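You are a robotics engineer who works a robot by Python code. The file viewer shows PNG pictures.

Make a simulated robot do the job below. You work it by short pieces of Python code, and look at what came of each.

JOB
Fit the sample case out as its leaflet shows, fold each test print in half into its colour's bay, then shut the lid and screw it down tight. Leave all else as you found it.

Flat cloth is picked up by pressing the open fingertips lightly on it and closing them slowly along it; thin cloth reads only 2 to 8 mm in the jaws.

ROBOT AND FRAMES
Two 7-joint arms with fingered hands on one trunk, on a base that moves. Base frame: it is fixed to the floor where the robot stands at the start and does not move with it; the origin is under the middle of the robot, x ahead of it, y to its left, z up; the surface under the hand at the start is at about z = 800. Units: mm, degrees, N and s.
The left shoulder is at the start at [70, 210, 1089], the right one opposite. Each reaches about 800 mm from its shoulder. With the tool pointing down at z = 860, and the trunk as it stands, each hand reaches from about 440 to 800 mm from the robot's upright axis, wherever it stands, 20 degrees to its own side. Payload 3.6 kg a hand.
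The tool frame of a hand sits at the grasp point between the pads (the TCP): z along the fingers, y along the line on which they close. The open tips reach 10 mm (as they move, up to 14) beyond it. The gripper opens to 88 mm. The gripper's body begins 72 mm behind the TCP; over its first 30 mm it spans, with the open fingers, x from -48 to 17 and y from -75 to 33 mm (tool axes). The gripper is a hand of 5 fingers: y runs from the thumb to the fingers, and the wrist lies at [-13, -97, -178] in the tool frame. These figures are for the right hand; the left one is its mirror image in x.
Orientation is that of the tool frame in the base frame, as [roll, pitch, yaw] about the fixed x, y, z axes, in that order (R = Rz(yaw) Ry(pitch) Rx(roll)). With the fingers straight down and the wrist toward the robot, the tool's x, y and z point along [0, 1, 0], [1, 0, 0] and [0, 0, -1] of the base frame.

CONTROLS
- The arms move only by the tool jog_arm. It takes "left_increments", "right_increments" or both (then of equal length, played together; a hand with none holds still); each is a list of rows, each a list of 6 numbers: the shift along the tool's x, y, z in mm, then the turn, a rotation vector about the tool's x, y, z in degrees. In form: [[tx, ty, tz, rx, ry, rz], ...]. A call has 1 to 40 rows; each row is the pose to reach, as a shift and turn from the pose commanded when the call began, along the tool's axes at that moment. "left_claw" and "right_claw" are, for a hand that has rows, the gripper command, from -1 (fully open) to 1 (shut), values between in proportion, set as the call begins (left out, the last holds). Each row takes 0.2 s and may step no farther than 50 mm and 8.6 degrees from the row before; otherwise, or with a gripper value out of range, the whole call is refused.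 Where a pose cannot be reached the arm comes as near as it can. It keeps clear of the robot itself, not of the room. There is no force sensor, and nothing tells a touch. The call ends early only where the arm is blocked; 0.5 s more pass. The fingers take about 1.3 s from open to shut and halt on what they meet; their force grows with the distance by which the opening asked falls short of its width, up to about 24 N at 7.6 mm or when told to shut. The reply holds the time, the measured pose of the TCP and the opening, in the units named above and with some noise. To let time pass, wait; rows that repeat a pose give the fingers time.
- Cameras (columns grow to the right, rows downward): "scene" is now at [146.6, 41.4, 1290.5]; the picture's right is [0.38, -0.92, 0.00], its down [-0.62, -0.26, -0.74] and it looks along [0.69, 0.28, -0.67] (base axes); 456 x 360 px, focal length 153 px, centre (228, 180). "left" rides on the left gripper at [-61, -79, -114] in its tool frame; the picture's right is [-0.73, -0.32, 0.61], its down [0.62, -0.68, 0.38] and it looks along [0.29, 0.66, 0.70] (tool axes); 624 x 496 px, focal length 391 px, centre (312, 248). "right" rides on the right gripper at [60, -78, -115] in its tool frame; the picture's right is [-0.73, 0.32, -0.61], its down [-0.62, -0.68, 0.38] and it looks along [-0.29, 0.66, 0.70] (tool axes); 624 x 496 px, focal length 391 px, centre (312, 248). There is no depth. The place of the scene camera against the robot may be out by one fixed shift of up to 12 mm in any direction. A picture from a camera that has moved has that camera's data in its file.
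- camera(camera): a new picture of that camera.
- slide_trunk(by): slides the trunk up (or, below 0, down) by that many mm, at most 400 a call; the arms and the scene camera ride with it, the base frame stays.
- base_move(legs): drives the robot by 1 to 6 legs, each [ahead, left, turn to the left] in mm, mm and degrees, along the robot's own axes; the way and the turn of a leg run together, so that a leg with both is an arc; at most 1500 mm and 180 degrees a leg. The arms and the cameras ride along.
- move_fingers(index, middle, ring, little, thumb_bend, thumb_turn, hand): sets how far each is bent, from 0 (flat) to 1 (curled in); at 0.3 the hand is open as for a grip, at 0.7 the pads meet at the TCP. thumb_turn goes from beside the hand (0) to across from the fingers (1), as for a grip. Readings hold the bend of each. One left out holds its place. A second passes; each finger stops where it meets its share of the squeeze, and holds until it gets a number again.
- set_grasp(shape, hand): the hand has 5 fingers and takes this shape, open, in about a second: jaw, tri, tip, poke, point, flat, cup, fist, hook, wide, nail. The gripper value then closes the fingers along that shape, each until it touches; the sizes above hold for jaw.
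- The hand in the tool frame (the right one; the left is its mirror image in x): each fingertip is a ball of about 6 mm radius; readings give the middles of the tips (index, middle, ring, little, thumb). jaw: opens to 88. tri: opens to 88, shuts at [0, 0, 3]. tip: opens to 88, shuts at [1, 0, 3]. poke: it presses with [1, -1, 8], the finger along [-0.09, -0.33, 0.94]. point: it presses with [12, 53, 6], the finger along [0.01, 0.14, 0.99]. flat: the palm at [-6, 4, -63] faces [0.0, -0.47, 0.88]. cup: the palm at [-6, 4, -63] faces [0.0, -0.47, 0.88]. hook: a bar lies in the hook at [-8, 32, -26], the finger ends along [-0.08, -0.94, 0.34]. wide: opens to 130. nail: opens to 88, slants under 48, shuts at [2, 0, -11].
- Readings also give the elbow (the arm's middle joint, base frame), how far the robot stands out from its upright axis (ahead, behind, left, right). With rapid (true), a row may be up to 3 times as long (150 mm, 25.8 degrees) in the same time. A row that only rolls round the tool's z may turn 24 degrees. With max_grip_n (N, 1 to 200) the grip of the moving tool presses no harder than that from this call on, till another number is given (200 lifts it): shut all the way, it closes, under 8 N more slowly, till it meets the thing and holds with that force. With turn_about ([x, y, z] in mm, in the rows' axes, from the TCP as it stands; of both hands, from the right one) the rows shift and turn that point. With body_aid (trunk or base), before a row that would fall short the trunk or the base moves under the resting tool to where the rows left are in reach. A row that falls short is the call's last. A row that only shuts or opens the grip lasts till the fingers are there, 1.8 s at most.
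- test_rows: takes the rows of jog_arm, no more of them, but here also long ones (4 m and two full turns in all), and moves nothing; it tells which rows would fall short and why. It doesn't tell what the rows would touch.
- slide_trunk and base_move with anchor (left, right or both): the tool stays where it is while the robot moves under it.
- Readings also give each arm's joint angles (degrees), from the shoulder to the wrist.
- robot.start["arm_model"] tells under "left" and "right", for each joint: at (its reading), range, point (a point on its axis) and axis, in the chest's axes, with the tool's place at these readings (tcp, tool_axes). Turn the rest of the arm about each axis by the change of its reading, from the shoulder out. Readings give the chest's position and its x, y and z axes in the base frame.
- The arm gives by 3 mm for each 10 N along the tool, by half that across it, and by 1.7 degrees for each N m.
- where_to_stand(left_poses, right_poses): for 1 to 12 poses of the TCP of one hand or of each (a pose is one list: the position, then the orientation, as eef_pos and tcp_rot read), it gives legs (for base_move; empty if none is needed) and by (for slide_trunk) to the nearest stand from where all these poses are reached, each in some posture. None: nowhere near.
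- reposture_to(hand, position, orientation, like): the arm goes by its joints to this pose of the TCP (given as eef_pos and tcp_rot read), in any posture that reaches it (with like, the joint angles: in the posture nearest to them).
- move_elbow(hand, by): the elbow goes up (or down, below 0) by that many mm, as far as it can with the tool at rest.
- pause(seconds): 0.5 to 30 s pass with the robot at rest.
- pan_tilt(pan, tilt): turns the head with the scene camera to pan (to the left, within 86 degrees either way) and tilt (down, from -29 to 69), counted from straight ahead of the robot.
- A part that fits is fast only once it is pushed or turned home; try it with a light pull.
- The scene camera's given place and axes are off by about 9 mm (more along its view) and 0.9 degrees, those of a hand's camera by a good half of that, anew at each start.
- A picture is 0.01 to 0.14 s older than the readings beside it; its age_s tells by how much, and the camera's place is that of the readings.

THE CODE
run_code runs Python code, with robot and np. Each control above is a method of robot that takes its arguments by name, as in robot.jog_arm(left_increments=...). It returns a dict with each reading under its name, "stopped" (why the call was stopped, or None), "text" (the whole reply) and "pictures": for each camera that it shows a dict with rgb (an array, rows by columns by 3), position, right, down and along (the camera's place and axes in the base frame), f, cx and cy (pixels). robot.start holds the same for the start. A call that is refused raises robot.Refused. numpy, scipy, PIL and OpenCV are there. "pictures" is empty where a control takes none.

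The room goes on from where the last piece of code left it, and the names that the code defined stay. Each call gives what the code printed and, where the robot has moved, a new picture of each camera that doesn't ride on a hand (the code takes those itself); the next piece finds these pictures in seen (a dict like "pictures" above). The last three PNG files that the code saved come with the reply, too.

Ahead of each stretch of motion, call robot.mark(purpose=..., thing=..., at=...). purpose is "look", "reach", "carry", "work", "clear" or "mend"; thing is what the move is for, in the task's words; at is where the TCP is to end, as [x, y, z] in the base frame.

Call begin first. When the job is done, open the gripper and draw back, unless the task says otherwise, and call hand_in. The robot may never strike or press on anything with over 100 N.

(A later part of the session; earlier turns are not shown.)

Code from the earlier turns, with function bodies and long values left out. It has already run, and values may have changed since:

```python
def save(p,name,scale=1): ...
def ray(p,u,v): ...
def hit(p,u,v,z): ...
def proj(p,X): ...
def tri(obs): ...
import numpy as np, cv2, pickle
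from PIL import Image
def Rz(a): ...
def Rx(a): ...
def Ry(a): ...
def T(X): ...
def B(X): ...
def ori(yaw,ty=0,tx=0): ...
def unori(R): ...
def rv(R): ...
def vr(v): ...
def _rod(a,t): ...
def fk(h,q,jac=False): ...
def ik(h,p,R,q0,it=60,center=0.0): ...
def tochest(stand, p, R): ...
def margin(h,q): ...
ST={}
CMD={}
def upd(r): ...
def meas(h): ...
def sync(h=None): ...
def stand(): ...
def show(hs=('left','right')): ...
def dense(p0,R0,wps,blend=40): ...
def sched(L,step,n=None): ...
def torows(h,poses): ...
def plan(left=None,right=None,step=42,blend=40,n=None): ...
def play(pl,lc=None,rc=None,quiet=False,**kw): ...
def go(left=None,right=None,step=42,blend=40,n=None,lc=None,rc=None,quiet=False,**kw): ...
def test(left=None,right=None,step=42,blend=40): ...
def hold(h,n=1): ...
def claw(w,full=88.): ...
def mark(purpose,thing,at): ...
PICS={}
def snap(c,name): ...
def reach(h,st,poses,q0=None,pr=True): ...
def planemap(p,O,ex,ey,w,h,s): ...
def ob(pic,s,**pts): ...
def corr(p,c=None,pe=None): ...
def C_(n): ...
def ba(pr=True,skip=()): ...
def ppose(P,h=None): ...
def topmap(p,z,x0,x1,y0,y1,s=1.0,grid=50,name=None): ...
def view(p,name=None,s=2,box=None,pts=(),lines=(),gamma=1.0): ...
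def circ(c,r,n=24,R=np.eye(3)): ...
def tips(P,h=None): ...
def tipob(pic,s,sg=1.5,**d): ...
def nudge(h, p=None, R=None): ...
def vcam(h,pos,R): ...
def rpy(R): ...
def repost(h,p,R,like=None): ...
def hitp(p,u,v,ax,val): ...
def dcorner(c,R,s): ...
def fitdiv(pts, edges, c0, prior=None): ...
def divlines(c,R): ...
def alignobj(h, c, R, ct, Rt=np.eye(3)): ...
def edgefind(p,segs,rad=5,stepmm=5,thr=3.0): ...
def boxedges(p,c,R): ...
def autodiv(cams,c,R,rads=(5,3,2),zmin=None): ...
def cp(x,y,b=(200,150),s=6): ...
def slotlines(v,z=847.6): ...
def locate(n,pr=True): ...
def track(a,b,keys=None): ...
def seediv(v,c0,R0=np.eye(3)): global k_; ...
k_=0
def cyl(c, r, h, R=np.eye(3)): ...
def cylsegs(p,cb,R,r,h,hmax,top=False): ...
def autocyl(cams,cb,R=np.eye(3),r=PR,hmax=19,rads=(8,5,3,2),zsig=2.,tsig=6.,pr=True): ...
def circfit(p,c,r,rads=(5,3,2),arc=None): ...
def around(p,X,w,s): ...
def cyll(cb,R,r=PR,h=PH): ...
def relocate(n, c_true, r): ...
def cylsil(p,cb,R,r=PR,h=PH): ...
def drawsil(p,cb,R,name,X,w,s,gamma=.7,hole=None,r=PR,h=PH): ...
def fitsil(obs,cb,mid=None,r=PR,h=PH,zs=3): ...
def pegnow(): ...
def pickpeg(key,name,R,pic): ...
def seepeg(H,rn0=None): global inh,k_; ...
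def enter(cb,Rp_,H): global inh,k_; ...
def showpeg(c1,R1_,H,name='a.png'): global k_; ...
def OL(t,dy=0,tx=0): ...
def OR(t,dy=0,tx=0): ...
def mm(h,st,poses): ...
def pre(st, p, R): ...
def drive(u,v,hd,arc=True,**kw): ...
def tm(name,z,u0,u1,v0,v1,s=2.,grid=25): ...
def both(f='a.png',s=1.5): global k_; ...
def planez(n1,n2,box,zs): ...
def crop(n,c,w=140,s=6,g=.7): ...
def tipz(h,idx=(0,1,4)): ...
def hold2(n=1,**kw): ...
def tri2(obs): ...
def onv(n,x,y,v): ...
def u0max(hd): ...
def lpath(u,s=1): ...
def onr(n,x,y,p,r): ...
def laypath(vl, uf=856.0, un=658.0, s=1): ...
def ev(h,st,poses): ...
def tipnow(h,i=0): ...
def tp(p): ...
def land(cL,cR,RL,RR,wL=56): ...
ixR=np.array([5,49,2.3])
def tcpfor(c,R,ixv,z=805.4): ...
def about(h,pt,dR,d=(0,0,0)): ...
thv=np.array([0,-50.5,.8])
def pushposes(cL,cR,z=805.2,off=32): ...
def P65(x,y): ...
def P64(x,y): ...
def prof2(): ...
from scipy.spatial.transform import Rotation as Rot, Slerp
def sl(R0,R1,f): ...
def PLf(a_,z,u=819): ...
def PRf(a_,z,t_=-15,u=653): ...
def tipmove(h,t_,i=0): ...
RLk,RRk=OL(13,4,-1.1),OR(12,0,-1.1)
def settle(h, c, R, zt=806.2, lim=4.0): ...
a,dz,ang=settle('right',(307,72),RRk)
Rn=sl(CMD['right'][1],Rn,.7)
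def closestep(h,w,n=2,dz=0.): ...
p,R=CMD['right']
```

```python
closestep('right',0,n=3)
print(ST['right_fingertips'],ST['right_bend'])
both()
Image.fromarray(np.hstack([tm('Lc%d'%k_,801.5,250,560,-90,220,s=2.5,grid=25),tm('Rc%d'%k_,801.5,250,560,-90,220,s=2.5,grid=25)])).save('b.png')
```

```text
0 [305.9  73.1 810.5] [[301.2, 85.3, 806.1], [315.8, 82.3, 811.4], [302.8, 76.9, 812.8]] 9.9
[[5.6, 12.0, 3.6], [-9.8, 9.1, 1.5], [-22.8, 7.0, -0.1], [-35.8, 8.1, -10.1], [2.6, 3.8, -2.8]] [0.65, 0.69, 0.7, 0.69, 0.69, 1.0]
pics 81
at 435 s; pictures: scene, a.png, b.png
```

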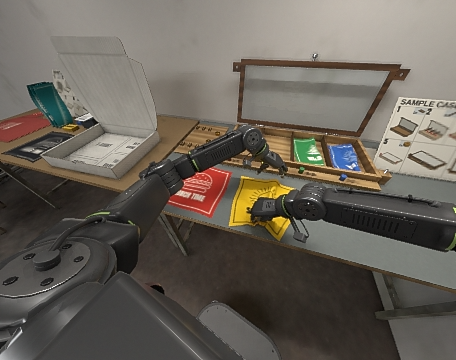

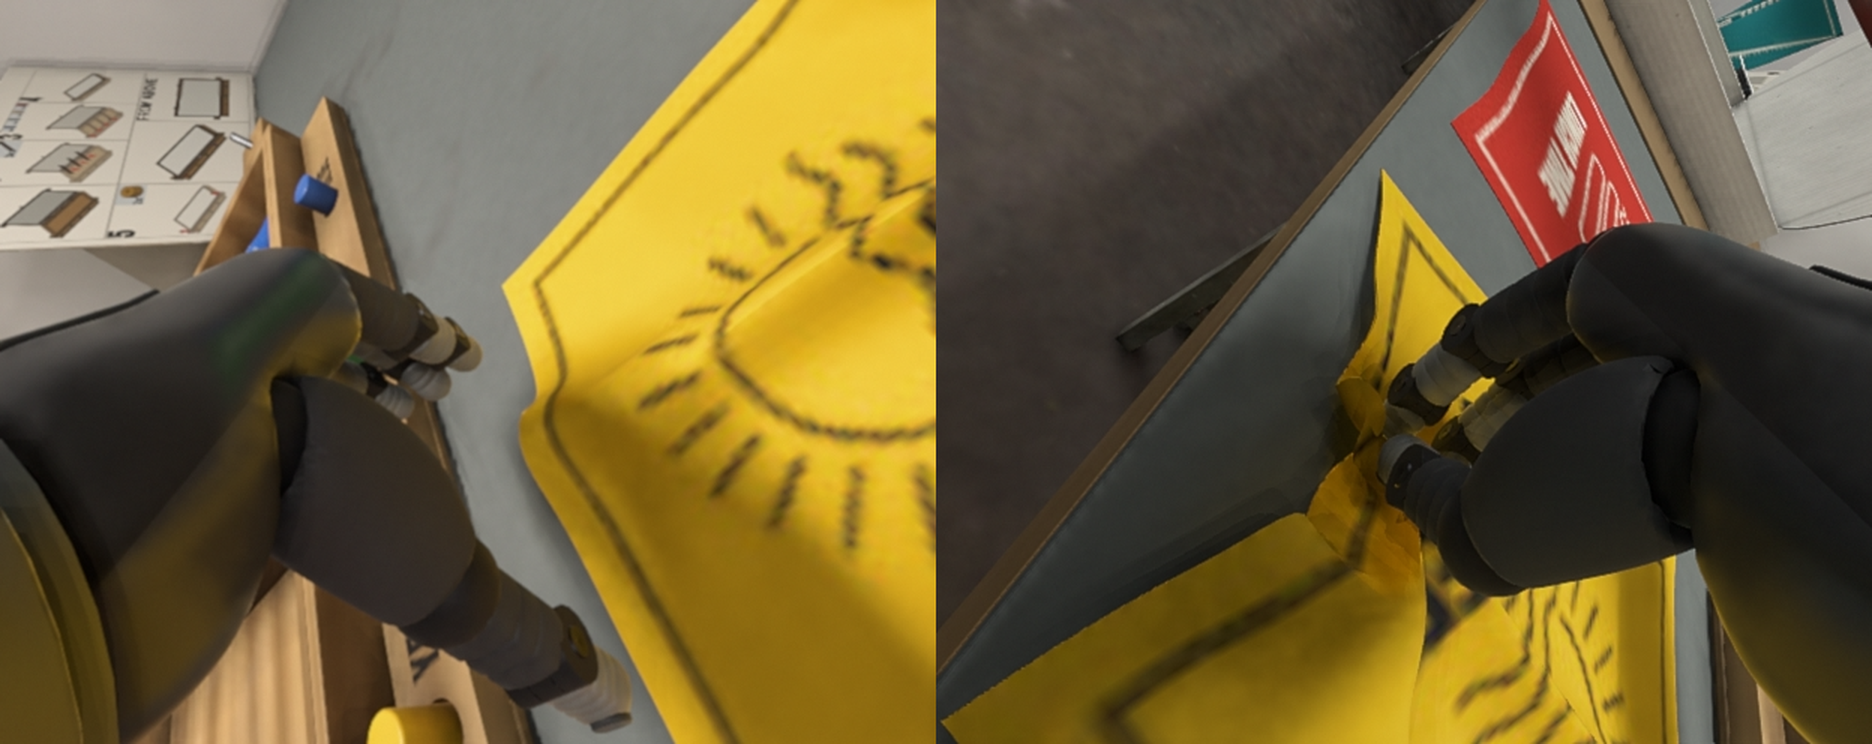

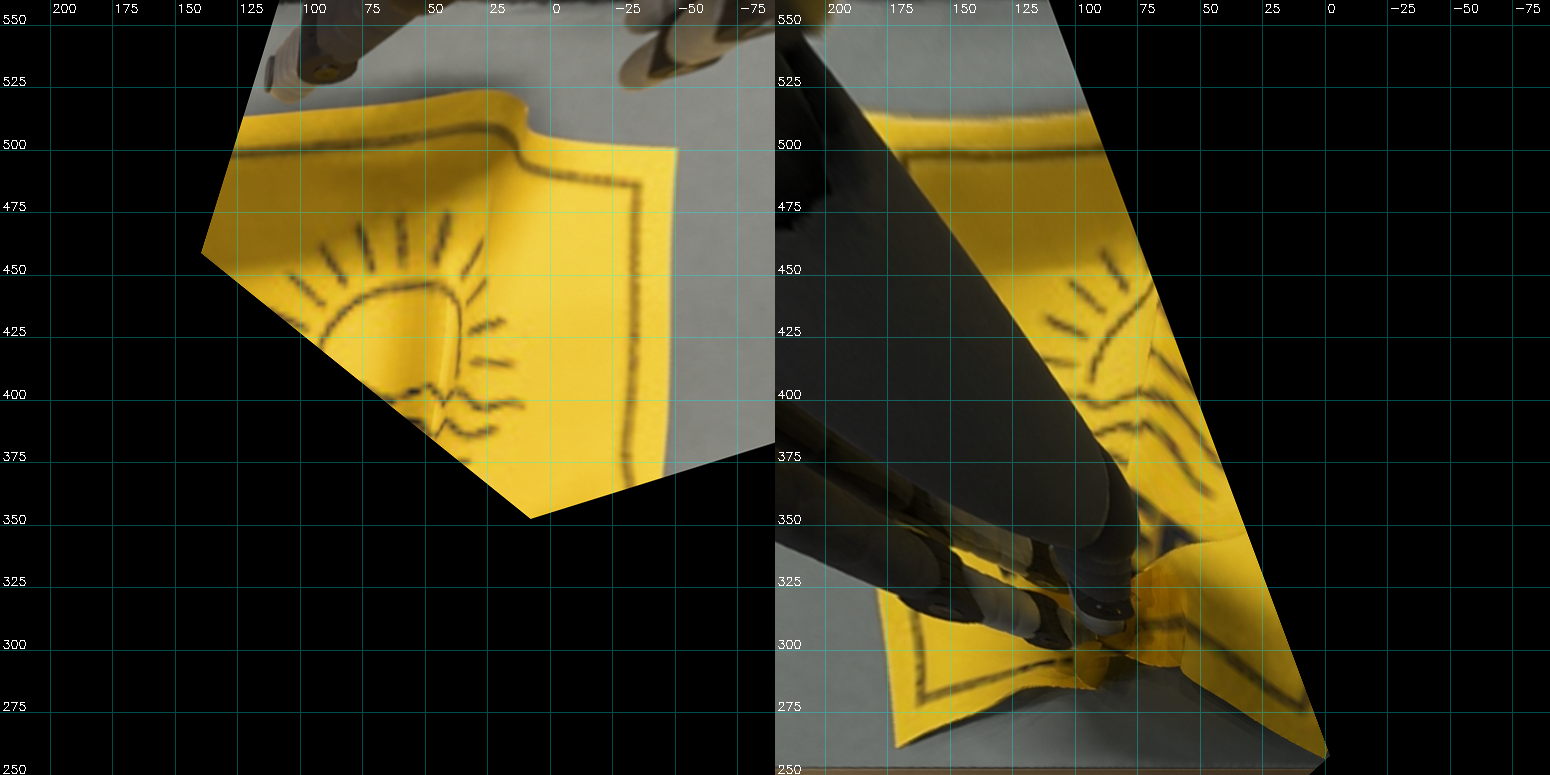

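```python
p,R=CMD['right']
play({'right':[(p+d,R) for d in np.array([[0,0,5],[1,0,14],[3,-1,26],[6,-2,38],[8,-3,46]],float)]})
print(ST['right_fingertips'],ST['right_bend'])
both()
Image.fromarray(np.hstack([tm('Lc%d'%k_,801.5,250,560,-90,220,s=2.5,grid=25),tm('Rc%d'%k_,801.5,250,560,-90,220,s=2.5,grid=25)])).save('b.png')
view(C_('Sc%d'%k_),'c.png',7,box=(205,150,325,255))
```

```text
right [313.7  71.4 853.9] [ 89.9 -12.2  -1.5] w 0.3 dcmd [ 0.3  2.6 -5.7] [-0.1  0.2 -0.6] q [96, 19, -107, 103, 99, -34, -30] elb [ 155. -281. 1110.]
t 437.7 stand [-128.2   83.2  -14.1 1085.6] stopped None
[[4.8, 1.9, 1.9], [-8.0, -1.9, -0.3], [-22.8, 1.3, 0.5], [-34.6, 1.6, -10.0], [0.7, 10.5, -3.8]] [0.72, 0.73, 0.72, 0.72, 0.8, 1.0]
pics 82
at 438 s; pictures: scene, a.png, b.png, c.png
```

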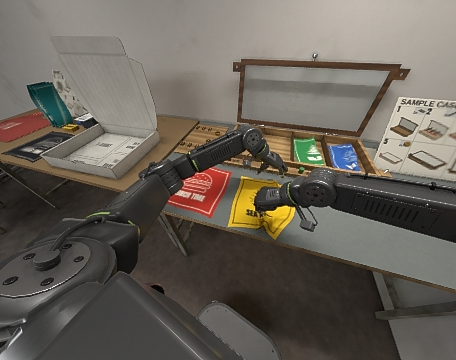

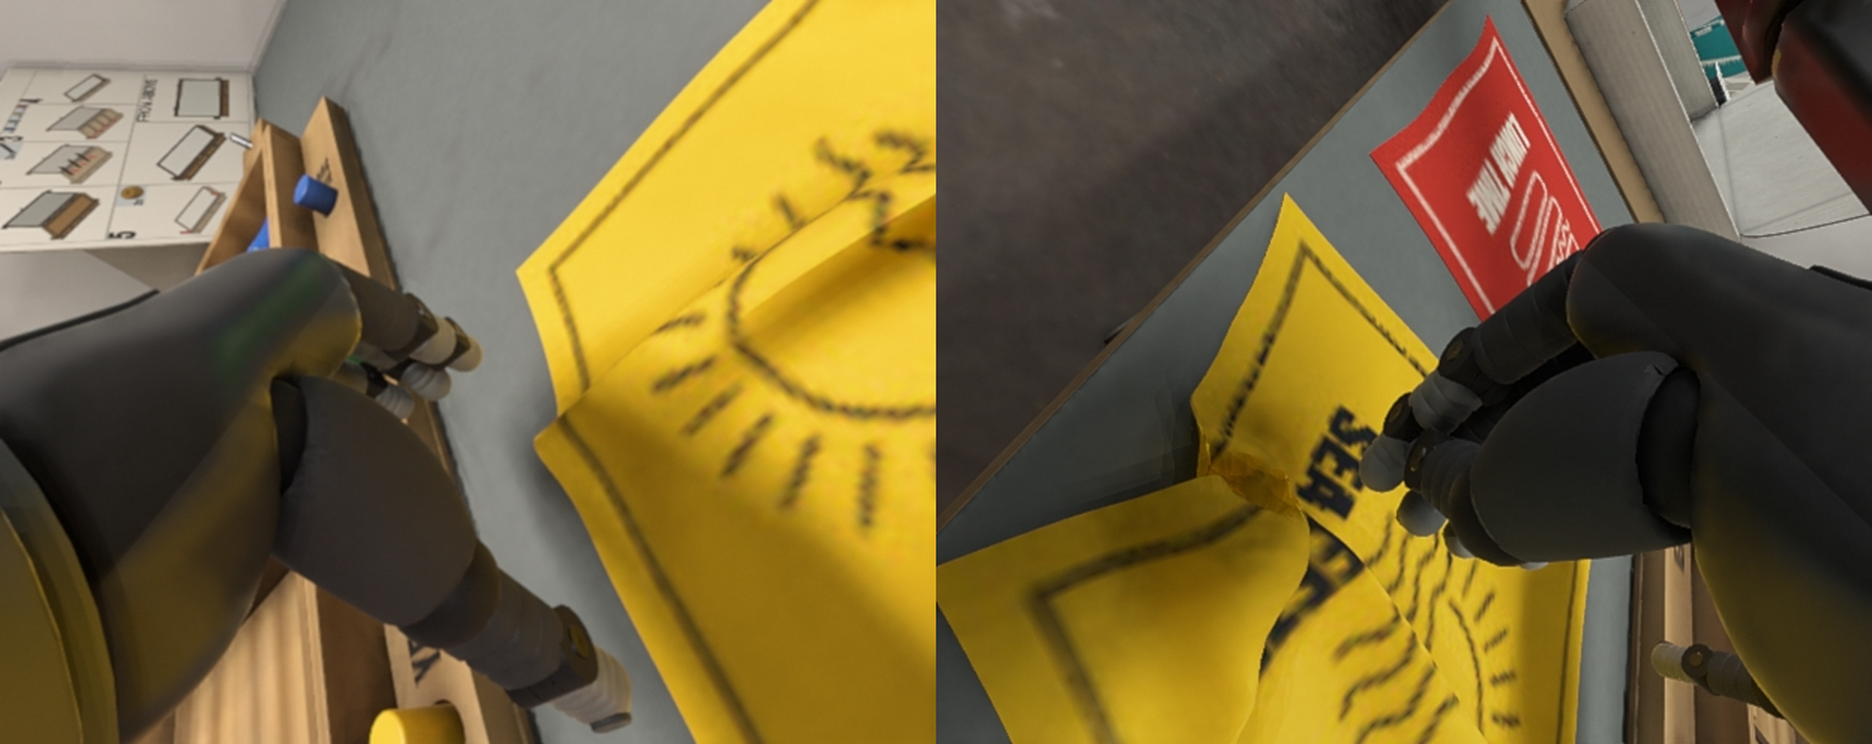

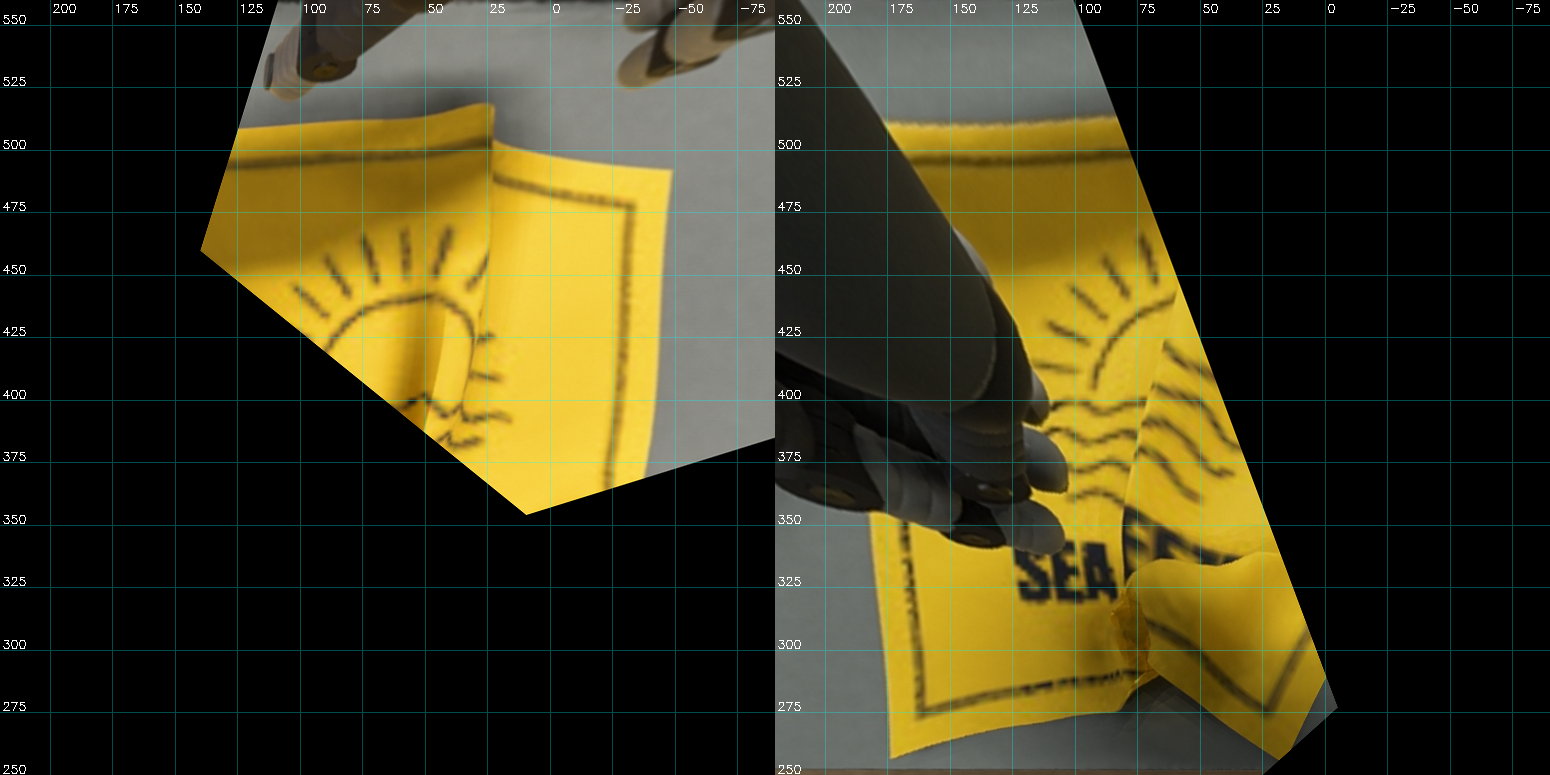

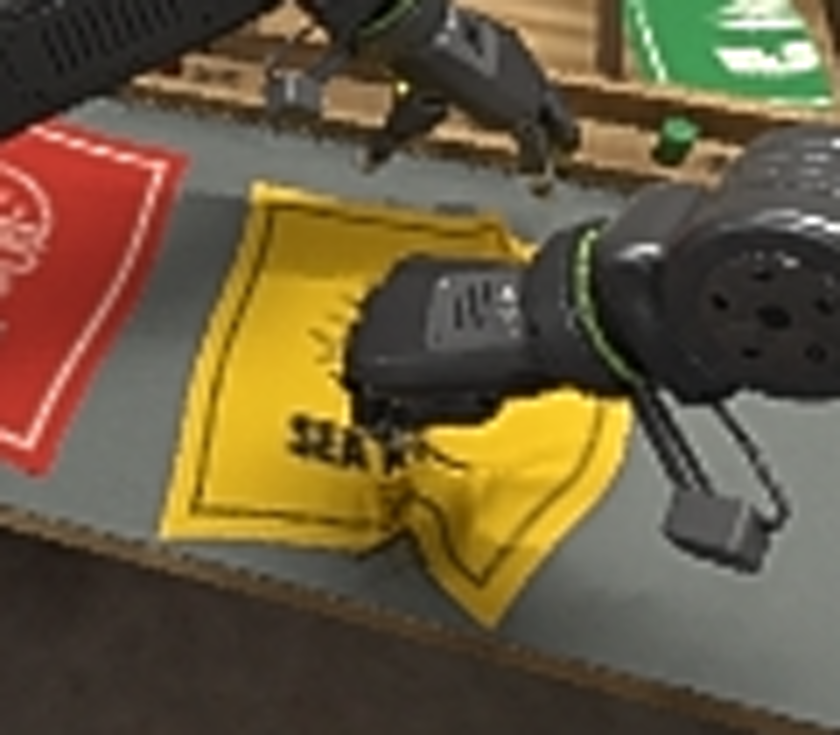

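```python
view(C_('Rc82'),'a.png',4,box=(0,200,400,496),gamma=.75)
view(C_('Rc81'),'b.png',4,box=(100,200,420,496),gamma=.75)
print(C_('Rc82')['position'],C_('Lc82')['position'],C_('Sc82')['position'])
def SC(x,y): return ('Sc82',(205+x/7,150+y/7))
def RC(x,y): return ('Rc82',((x-936)/1.5,y/1.5))
for nm,a,b in [('border corner R',(1037,597),(480,585)),('border corner L',(1304,248),(195,512)),('edge apex',(1222,476),(400,512)),('edge foot L',(1192,400),(360,552)),('cone top',(1305,520),(420,480))]:
    print(nm,np.round(tri2([RC(*a),SC(*b)]),1))
```

```text
[233.56  -4.91 949.48] [411.15 138.69 952.41] [  17.21   95.07 1272.42]
border corner R [275.   22.7 802.4]
border corner L [273.7 157.7 804.7]
edge apex [290.6  63.4 818.5]
edge foot L [273.4  78.4 808.5]
cone top [303.4  58.2 835.8]
at 438 s; pictures: a.png, b.png
```

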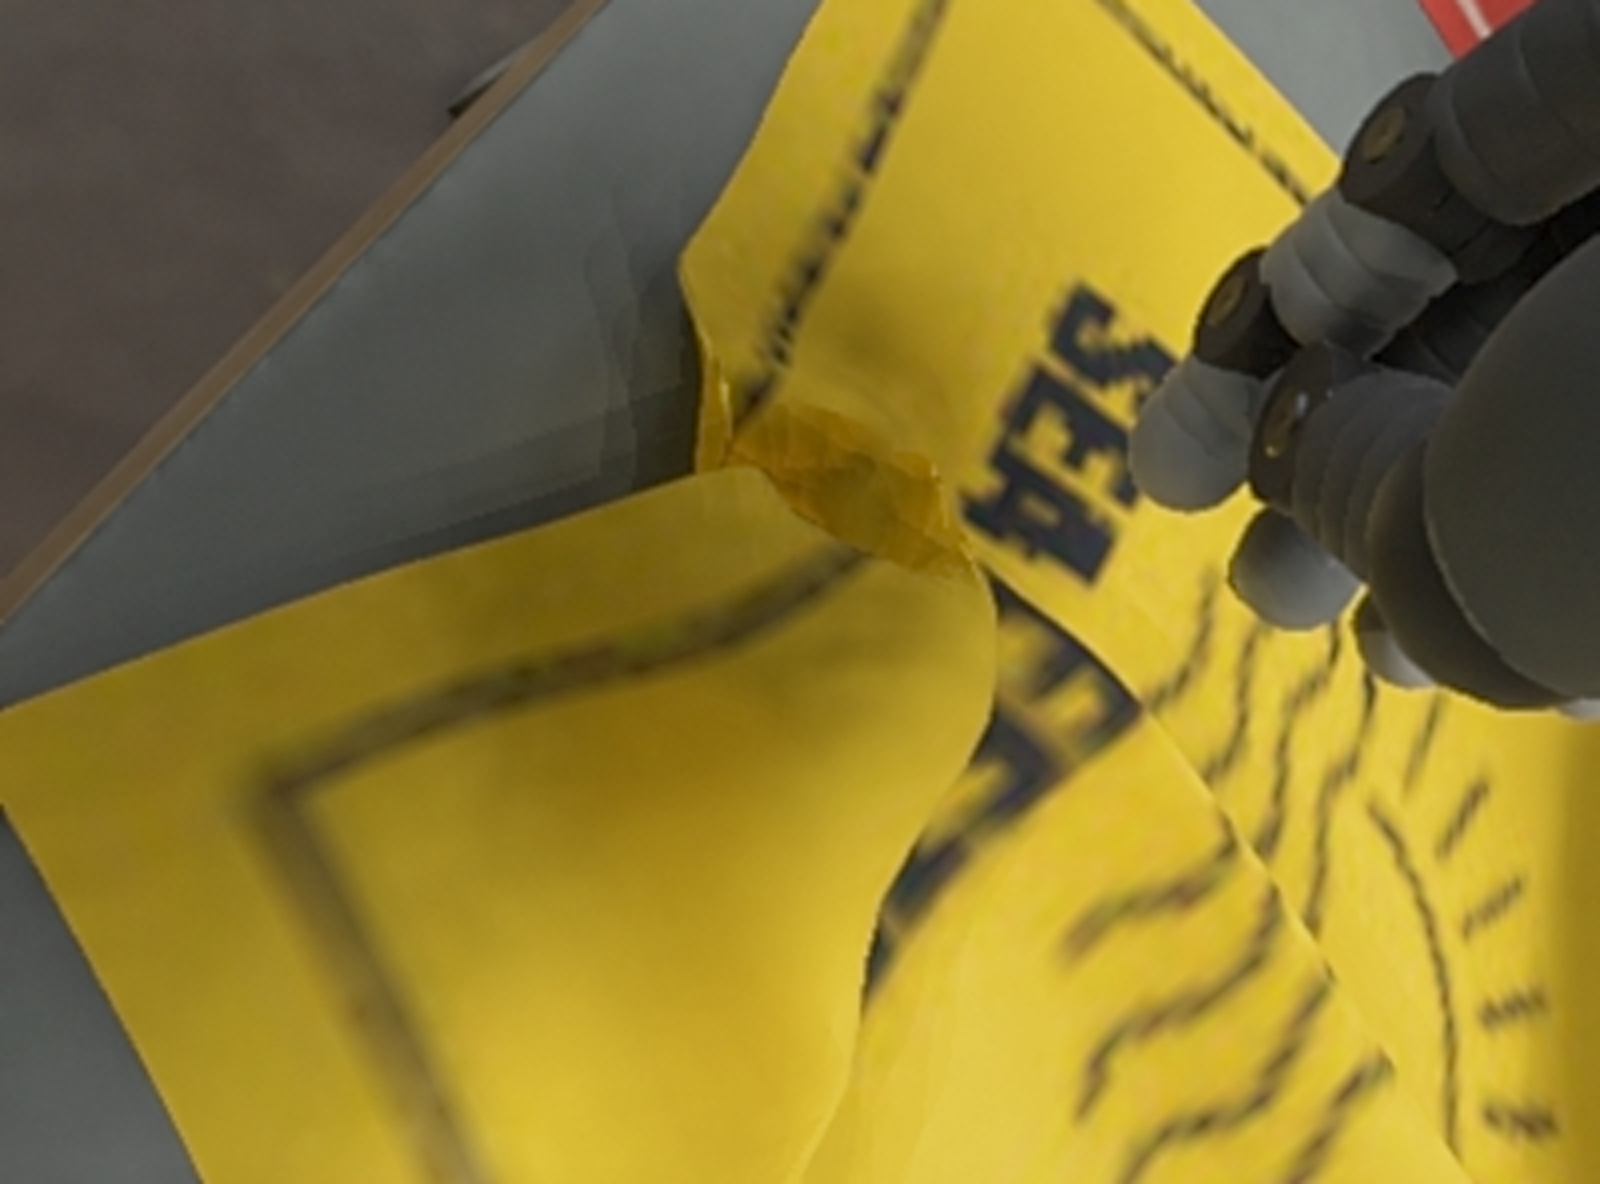

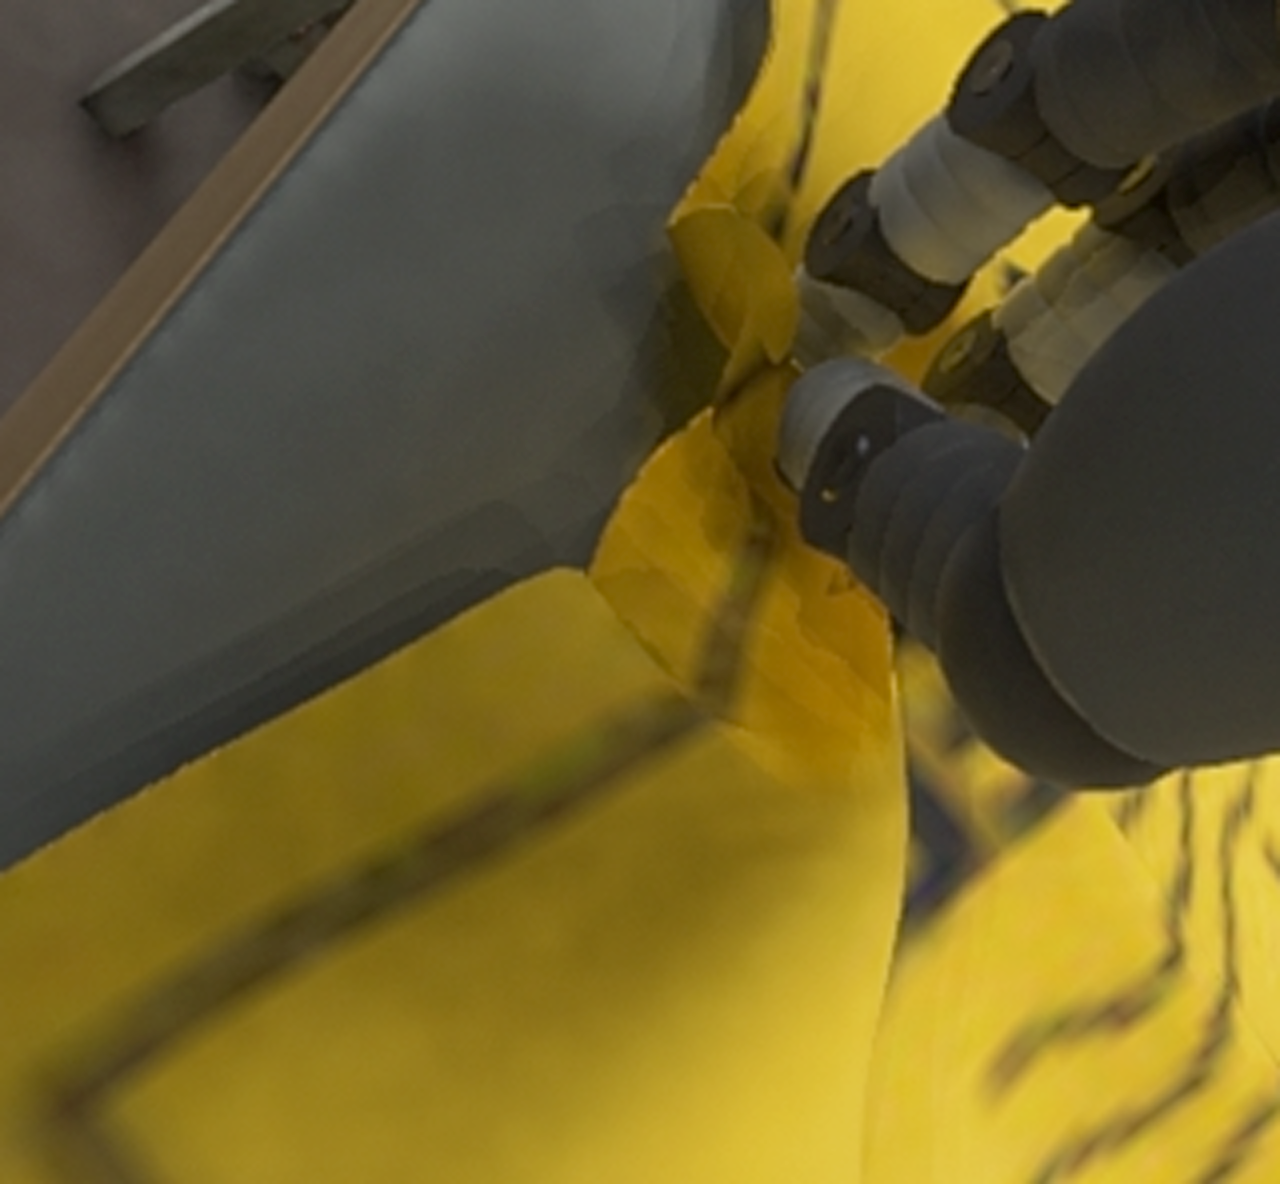

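```python
Rd=OR(13,0,6); ixo=np.array([4.5,48,3.])
mark('mend','yellow print',[280,-90,812])
oR=CMD['right'][0]-meas('right')[0]
go(right=[(np.array([300,15,862.])+oR,sl(RRk,Rd,.5)),(np.array([274,15,816.])-Rd@ixo+oR,Rd)],rc=-1,step=24,blend=25)
print(tipz('right',(0,1,2,4)))
p,R=tipmove('right',[274,15,805.8])
play({'right':[(p+[0,0,3],R),(p,R)]},quiet=True)
print(tipz('right',(0,1,2,4)))
play({'right':[(p+[0.1*d,-d,0],R) for d in (4,11,20,30,40,48)]},quiet=True)
print(tipz('right',(0,1,2,4)))
both()
view(C_('Sc%d'%k_),'c.png',7,box=(205,150,325,255))
```

```text
right [275.7 -34.6 826.4] [ 89.6 -13.    6. ] w 86.3 dcmd [-0.5  0.5 -4.1] [-0.   0.  -0.4] q [101, 34, -116, 116, 92, -35, -28] elb [ 109. -345. 1120.]
t 439.6 stand [-129.3   83.2  -14.1 1085.6] stopped None
[[272.6, 13.9, 818.5], [287.7, 14.7, 819.3], [299.6, 15.2, 826.1], [274.4, -85.0, 831.1]]
[[273.9, 16.7, 805.5], [288.8, 17.5, 807.6], [300.7, 18.0, 814.4], [275.4, -82.3, 819.0]]
[[275.8, -25.0, 805.3], [290.3, -28.1, 807.4], [303.6, -26.9, 813.2], [278.3, -127.2, 817.8]]
pics 83
at 442 s; pictures: scene, a.png, c.png
```

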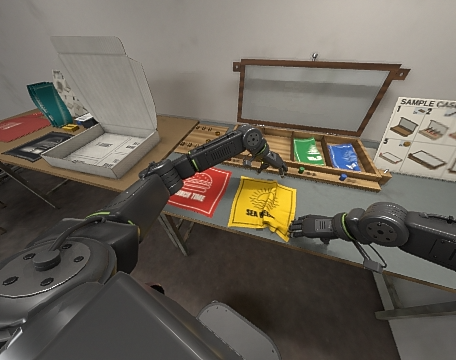

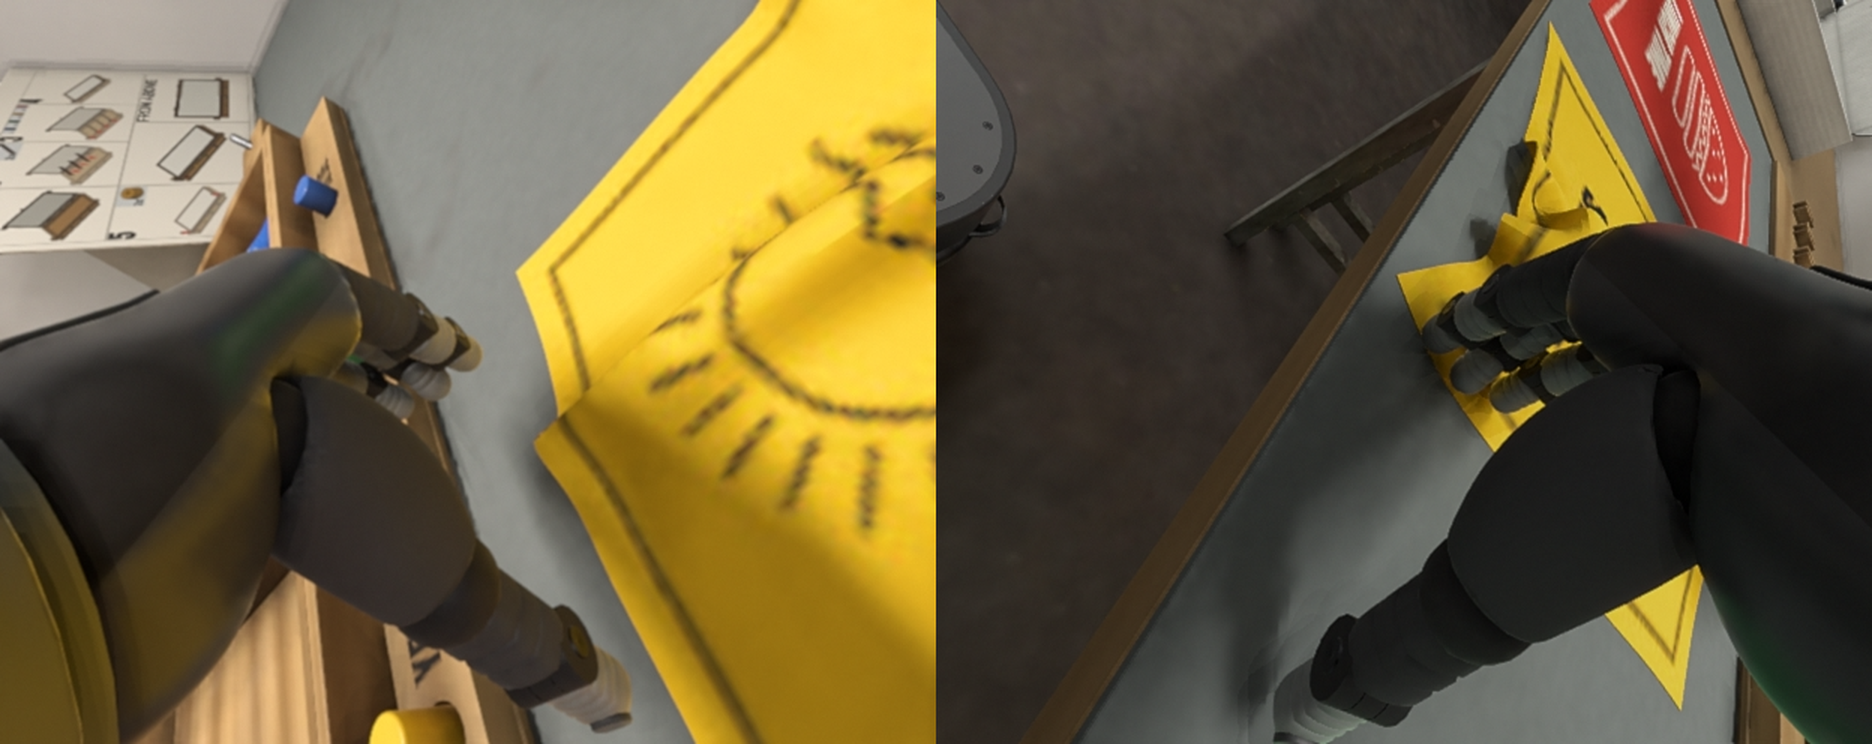

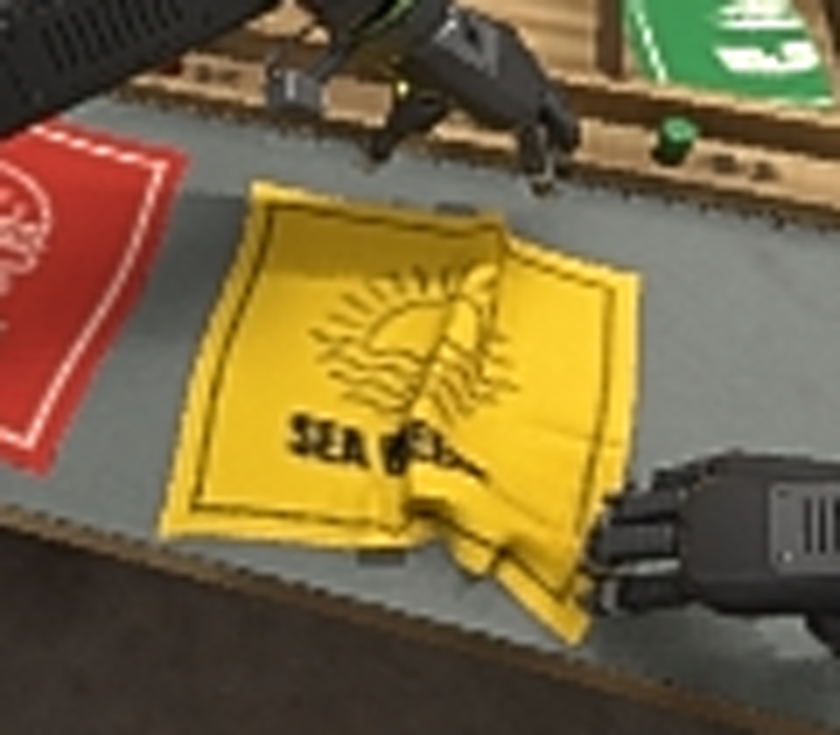

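```python
p,R=CMD['right']
play({'right':[(p+[-0.08*d,-d,0],R) for d in (6,15,25,35,43)]},quiet=True)
print(tipz('right',(0,1,2,4)))
both()
view(C_('Sc%d'%k_),'c.png',7,box=(205,150,325,255))
```

```text
[[274.4, -74.9, 805.2], [288.6, -74.9, 806.6], [301.0, -74.2, 812.8], [275.6, -174.5, 817.2]]
pics 84
at 444 s; pictures: scene, a.png, c.png
```

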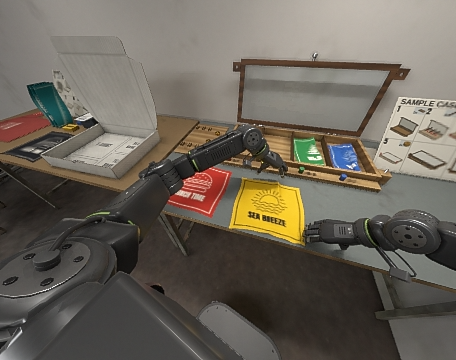

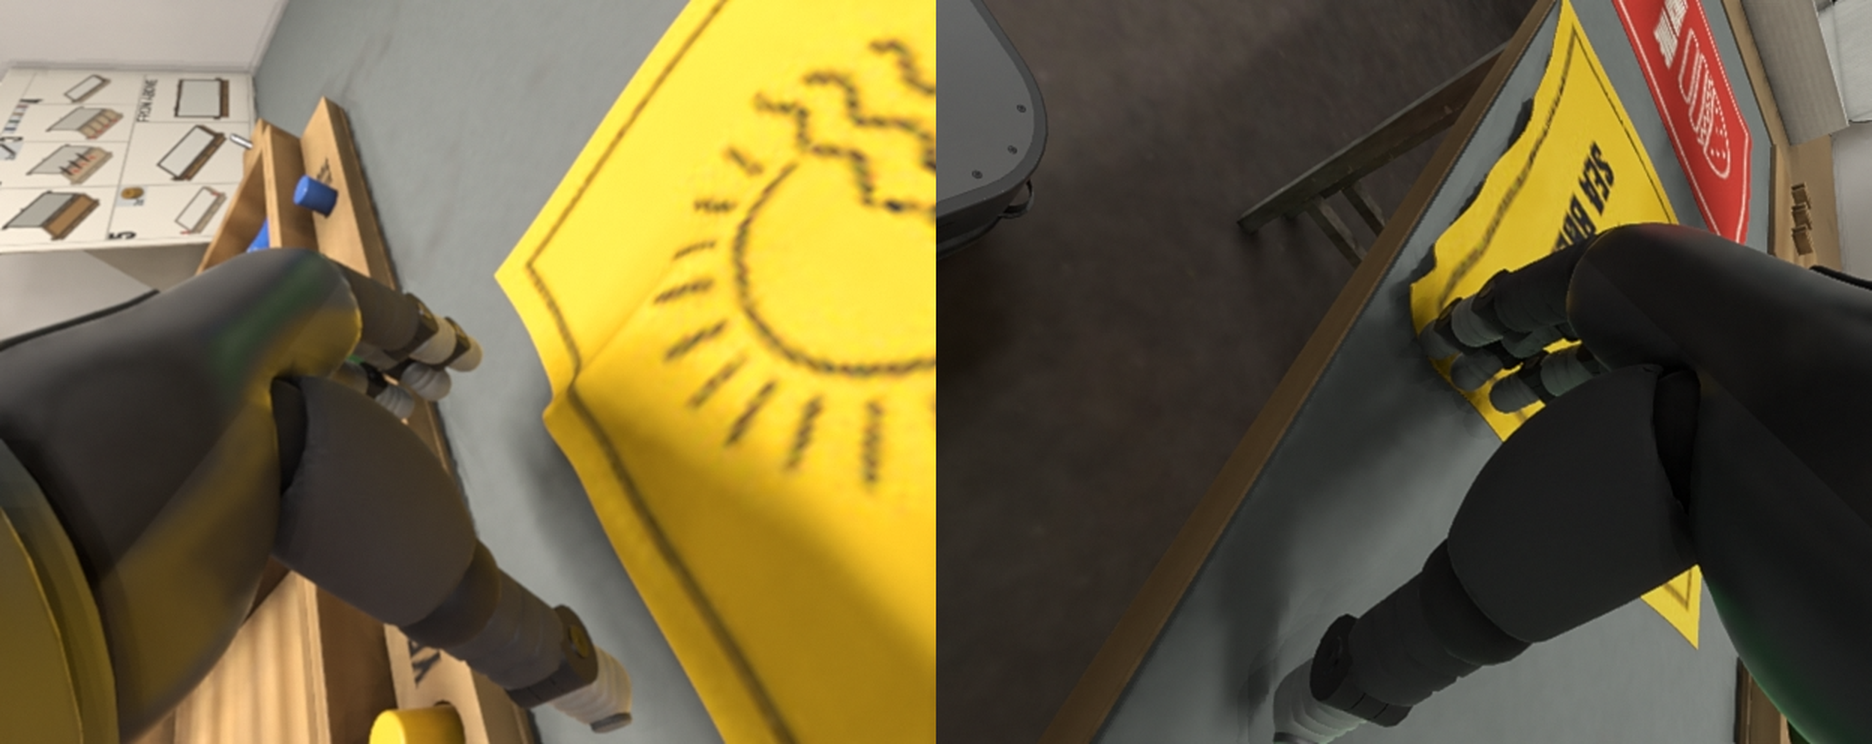

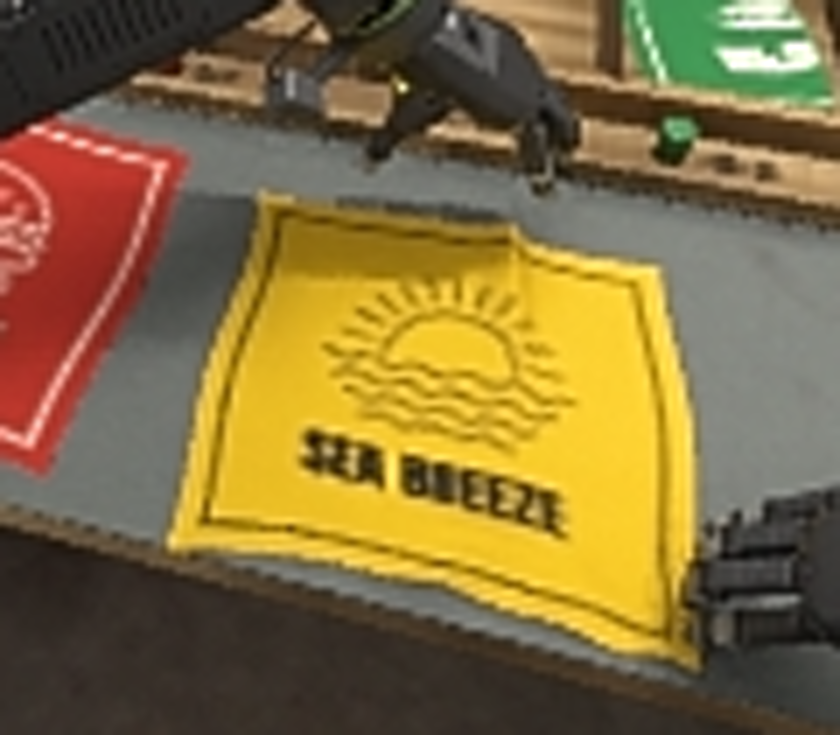

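```python
mark('reach','yellow print',[287,27,810])
p,R=CMD['right']
oR=p-meas('right')[0]
go(right=[(p+[0,3,16],R),(np.array([287,24,845.])+oR,RRk)],step=34,blend=12)
upd(robot.move_fingers(thumb_bend=0.6,hand='right'))
print(ST['right_fingertips'],ixR,thv)
both()
Image.fromarray(np.hstack([tm('Lc%d'%k_,801.5,230,540,-110,200,s=2.5,grid=25),tm('Rc%d'%k_,801.5,230,540,-110,200,s=2.5,grid=25)])).save('b.png')
```

```text
right [287.7  23.9 844.2] [ 89.3 -11.6  -1.2] w 87.0 dcmd [-1.3  0.8 -5.8] [ 0.1  0.4 -0.7] q [99, 27, -112, 111, 99, -31, -31] elb [ 131. -318. 1117.]
t 445.4 stand [-129.6   83.7  -14.1 1083.6] stopped None
[[4.9, 48.6, 2.9], [-9.4, 49.8, 3.6], [-22.9, 50.3, 0.3], [-35.8, 47.7, -16.3], [5.1, -19.3, 3.2]] [ 5.  49.   2.3] [  0.  -50.5   0.8]
pics 85
at 446 s; pictures: scene, a.png, b.png
```

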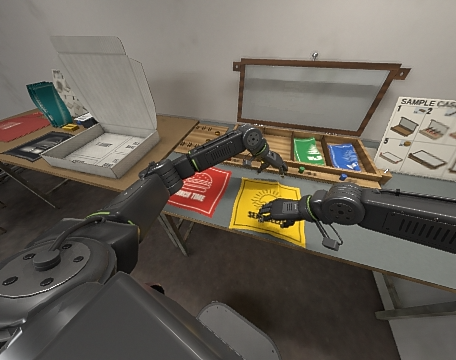

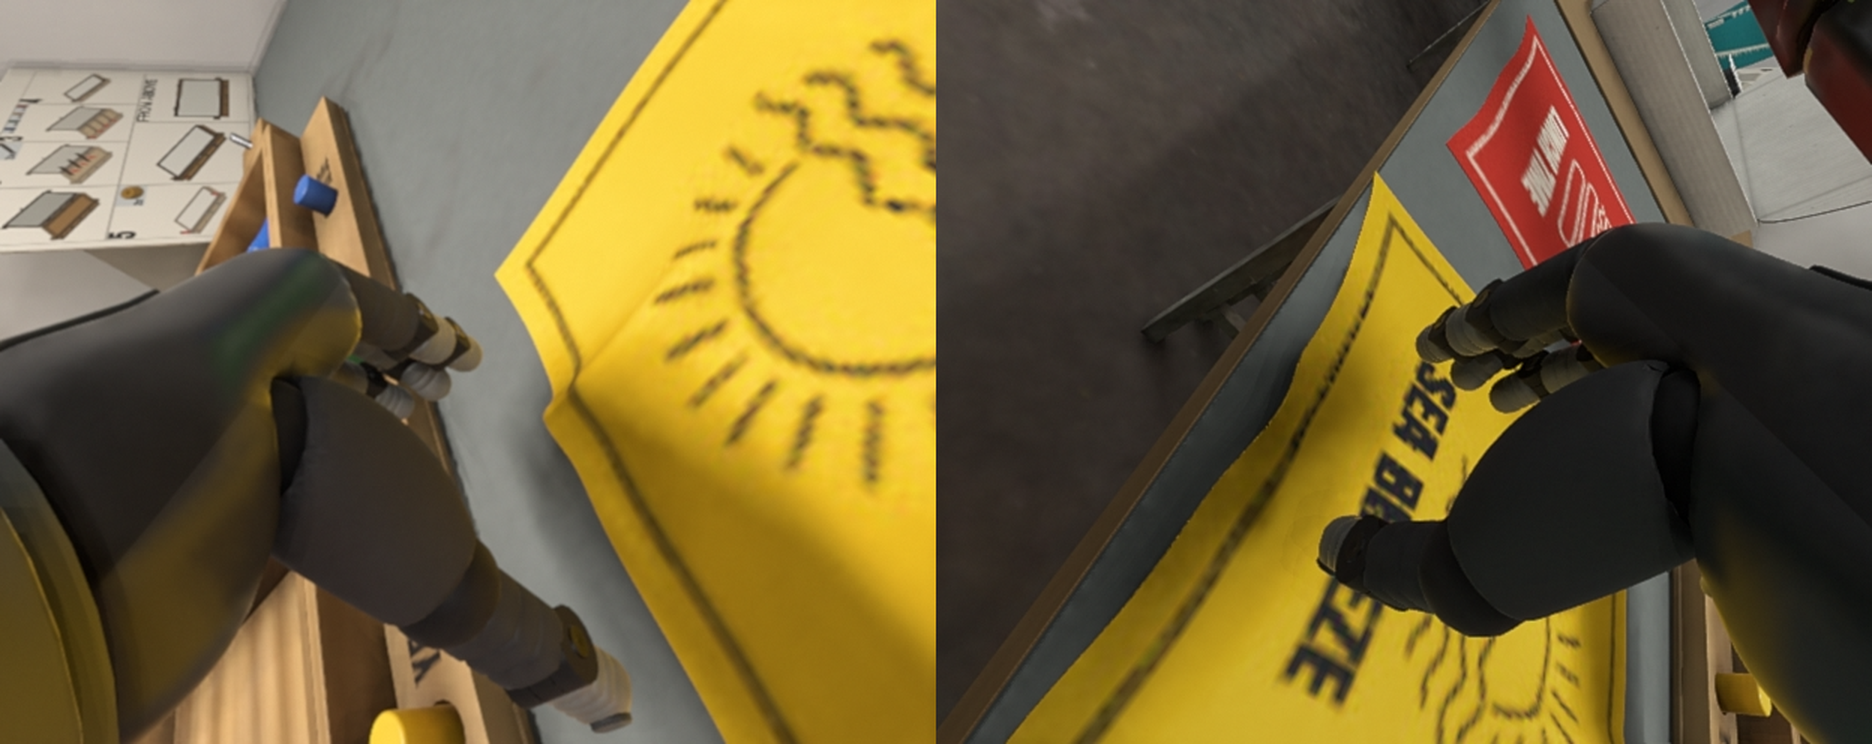

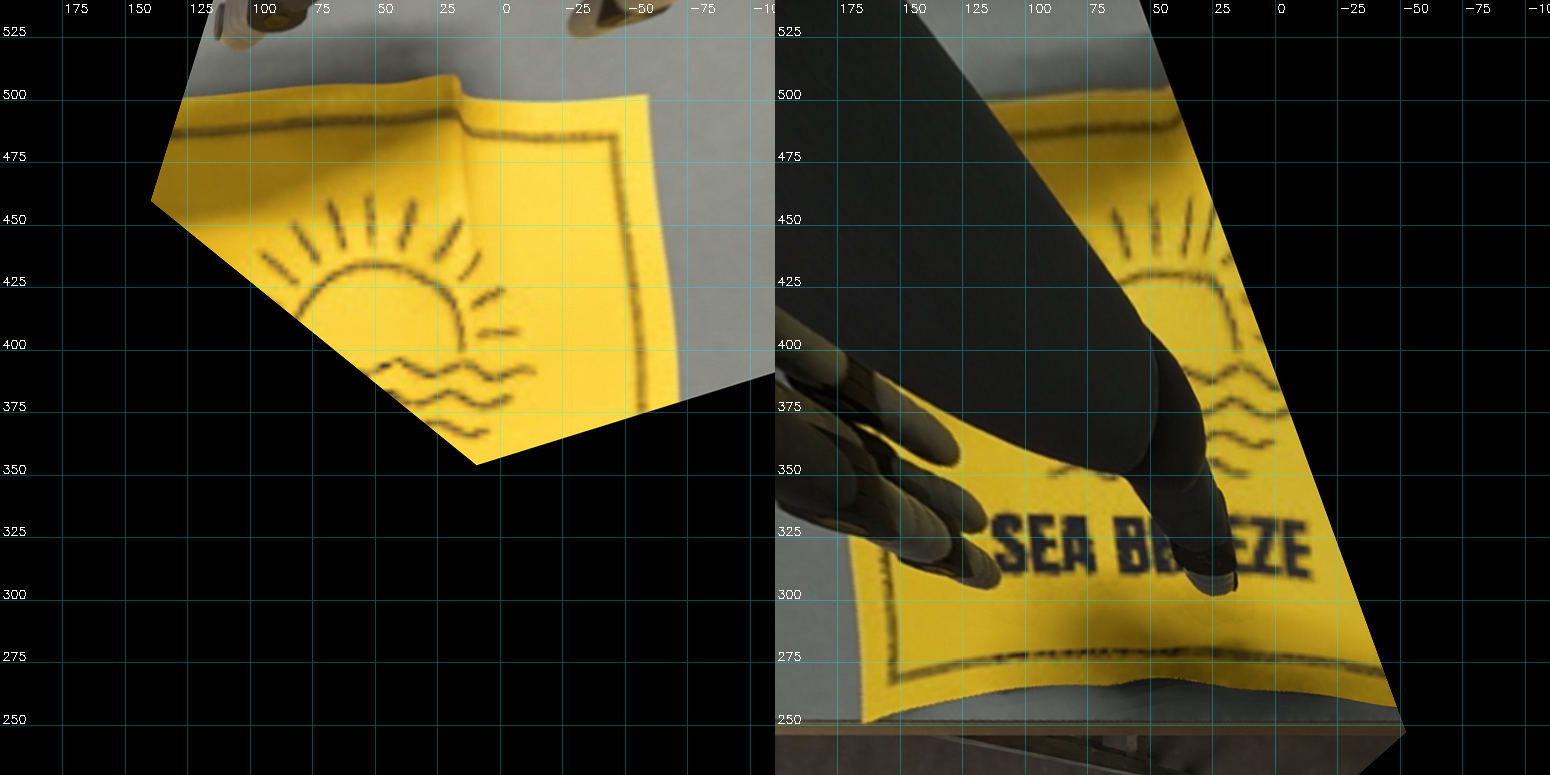

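```python
Rk=OR(12,0,0)
p,R=nudge('right',[300,33.4,815],Rk)
go(right=[(p,R)],step=16,quiet=True)
print(np.round(meas('right')[0],1),tipz('right',(0,1,4)))
def level(h,cmid,zi=806.0,zt=806.0):
    ti,tt=tipnow(h,0),tipnow(h,4); p,Rc=CMD[h]; f=np.array(ST[h+'_fingertips']); mid=(f[0]+f[4])/2
    ang=((ti[2]-zi)-(tt[2]-zt))/np.linalg.norm(ti-tt)
    Rn=Rc@Rot.from_rotvec([ang,0,0]).as_matrix()
    m=(ti+tt)/2; d=np.array([cmid[0]-m[0],cmid[1]-m[1],(zi+zt)/2-m[2]])
    print('level',np.round(d,1),round(np.degrees(ang),2))
    return p+Rc@mid-Rn@mid+d,Rn
p,R=level('right',(295,48),805.9,806.0)
play({'right':[(p+[0,0,2],R),(p,R)]},quiet=True)
print(np.round(meas('right')[0],1),tipz('right',(0,1,4)),ST['right_bend'])
```

```text
[302.7  36.1 814.7] [[298.3, 84.7, 810.7], [312.5, 86.0, 813.0], [298.4, 18.7, 811.3]]
level [-3.4 -3.7 -5. ] -0.45
[297.6  32.8 812.1] [[293.2, 81.4, 808.4], [307.3, 82.6, 810.7], [294.8, 14.4, 808.2]] [0.31, 0.3, 0.3, 0.3, 0.56, 0.98]
at 449 s; pictures: scene
```

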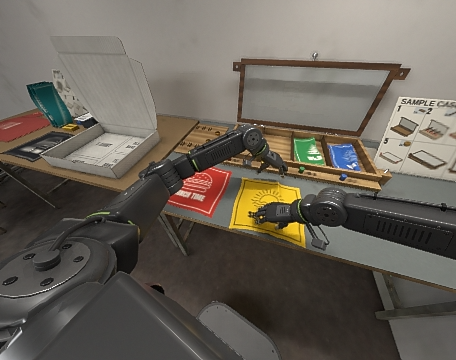

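```python
p,R=CMD['right']
play({'right':[(p+[0.6,0,-2.2],R)]},quiet=True)
print(np.round(meas('right')[0],1),tipz('right',(0,1,4)),ST['right_bend'])
```

```text
[297.7  32.2 812. ] [[293.4, 80.8, 808.2], [307.6, 82.1, 810.5], [294.1, 15.6, 808.0]] [0.31, 0.3, 0.3, 0.3, 0.57, 0.98]
at 449 s; pictures: scene
```

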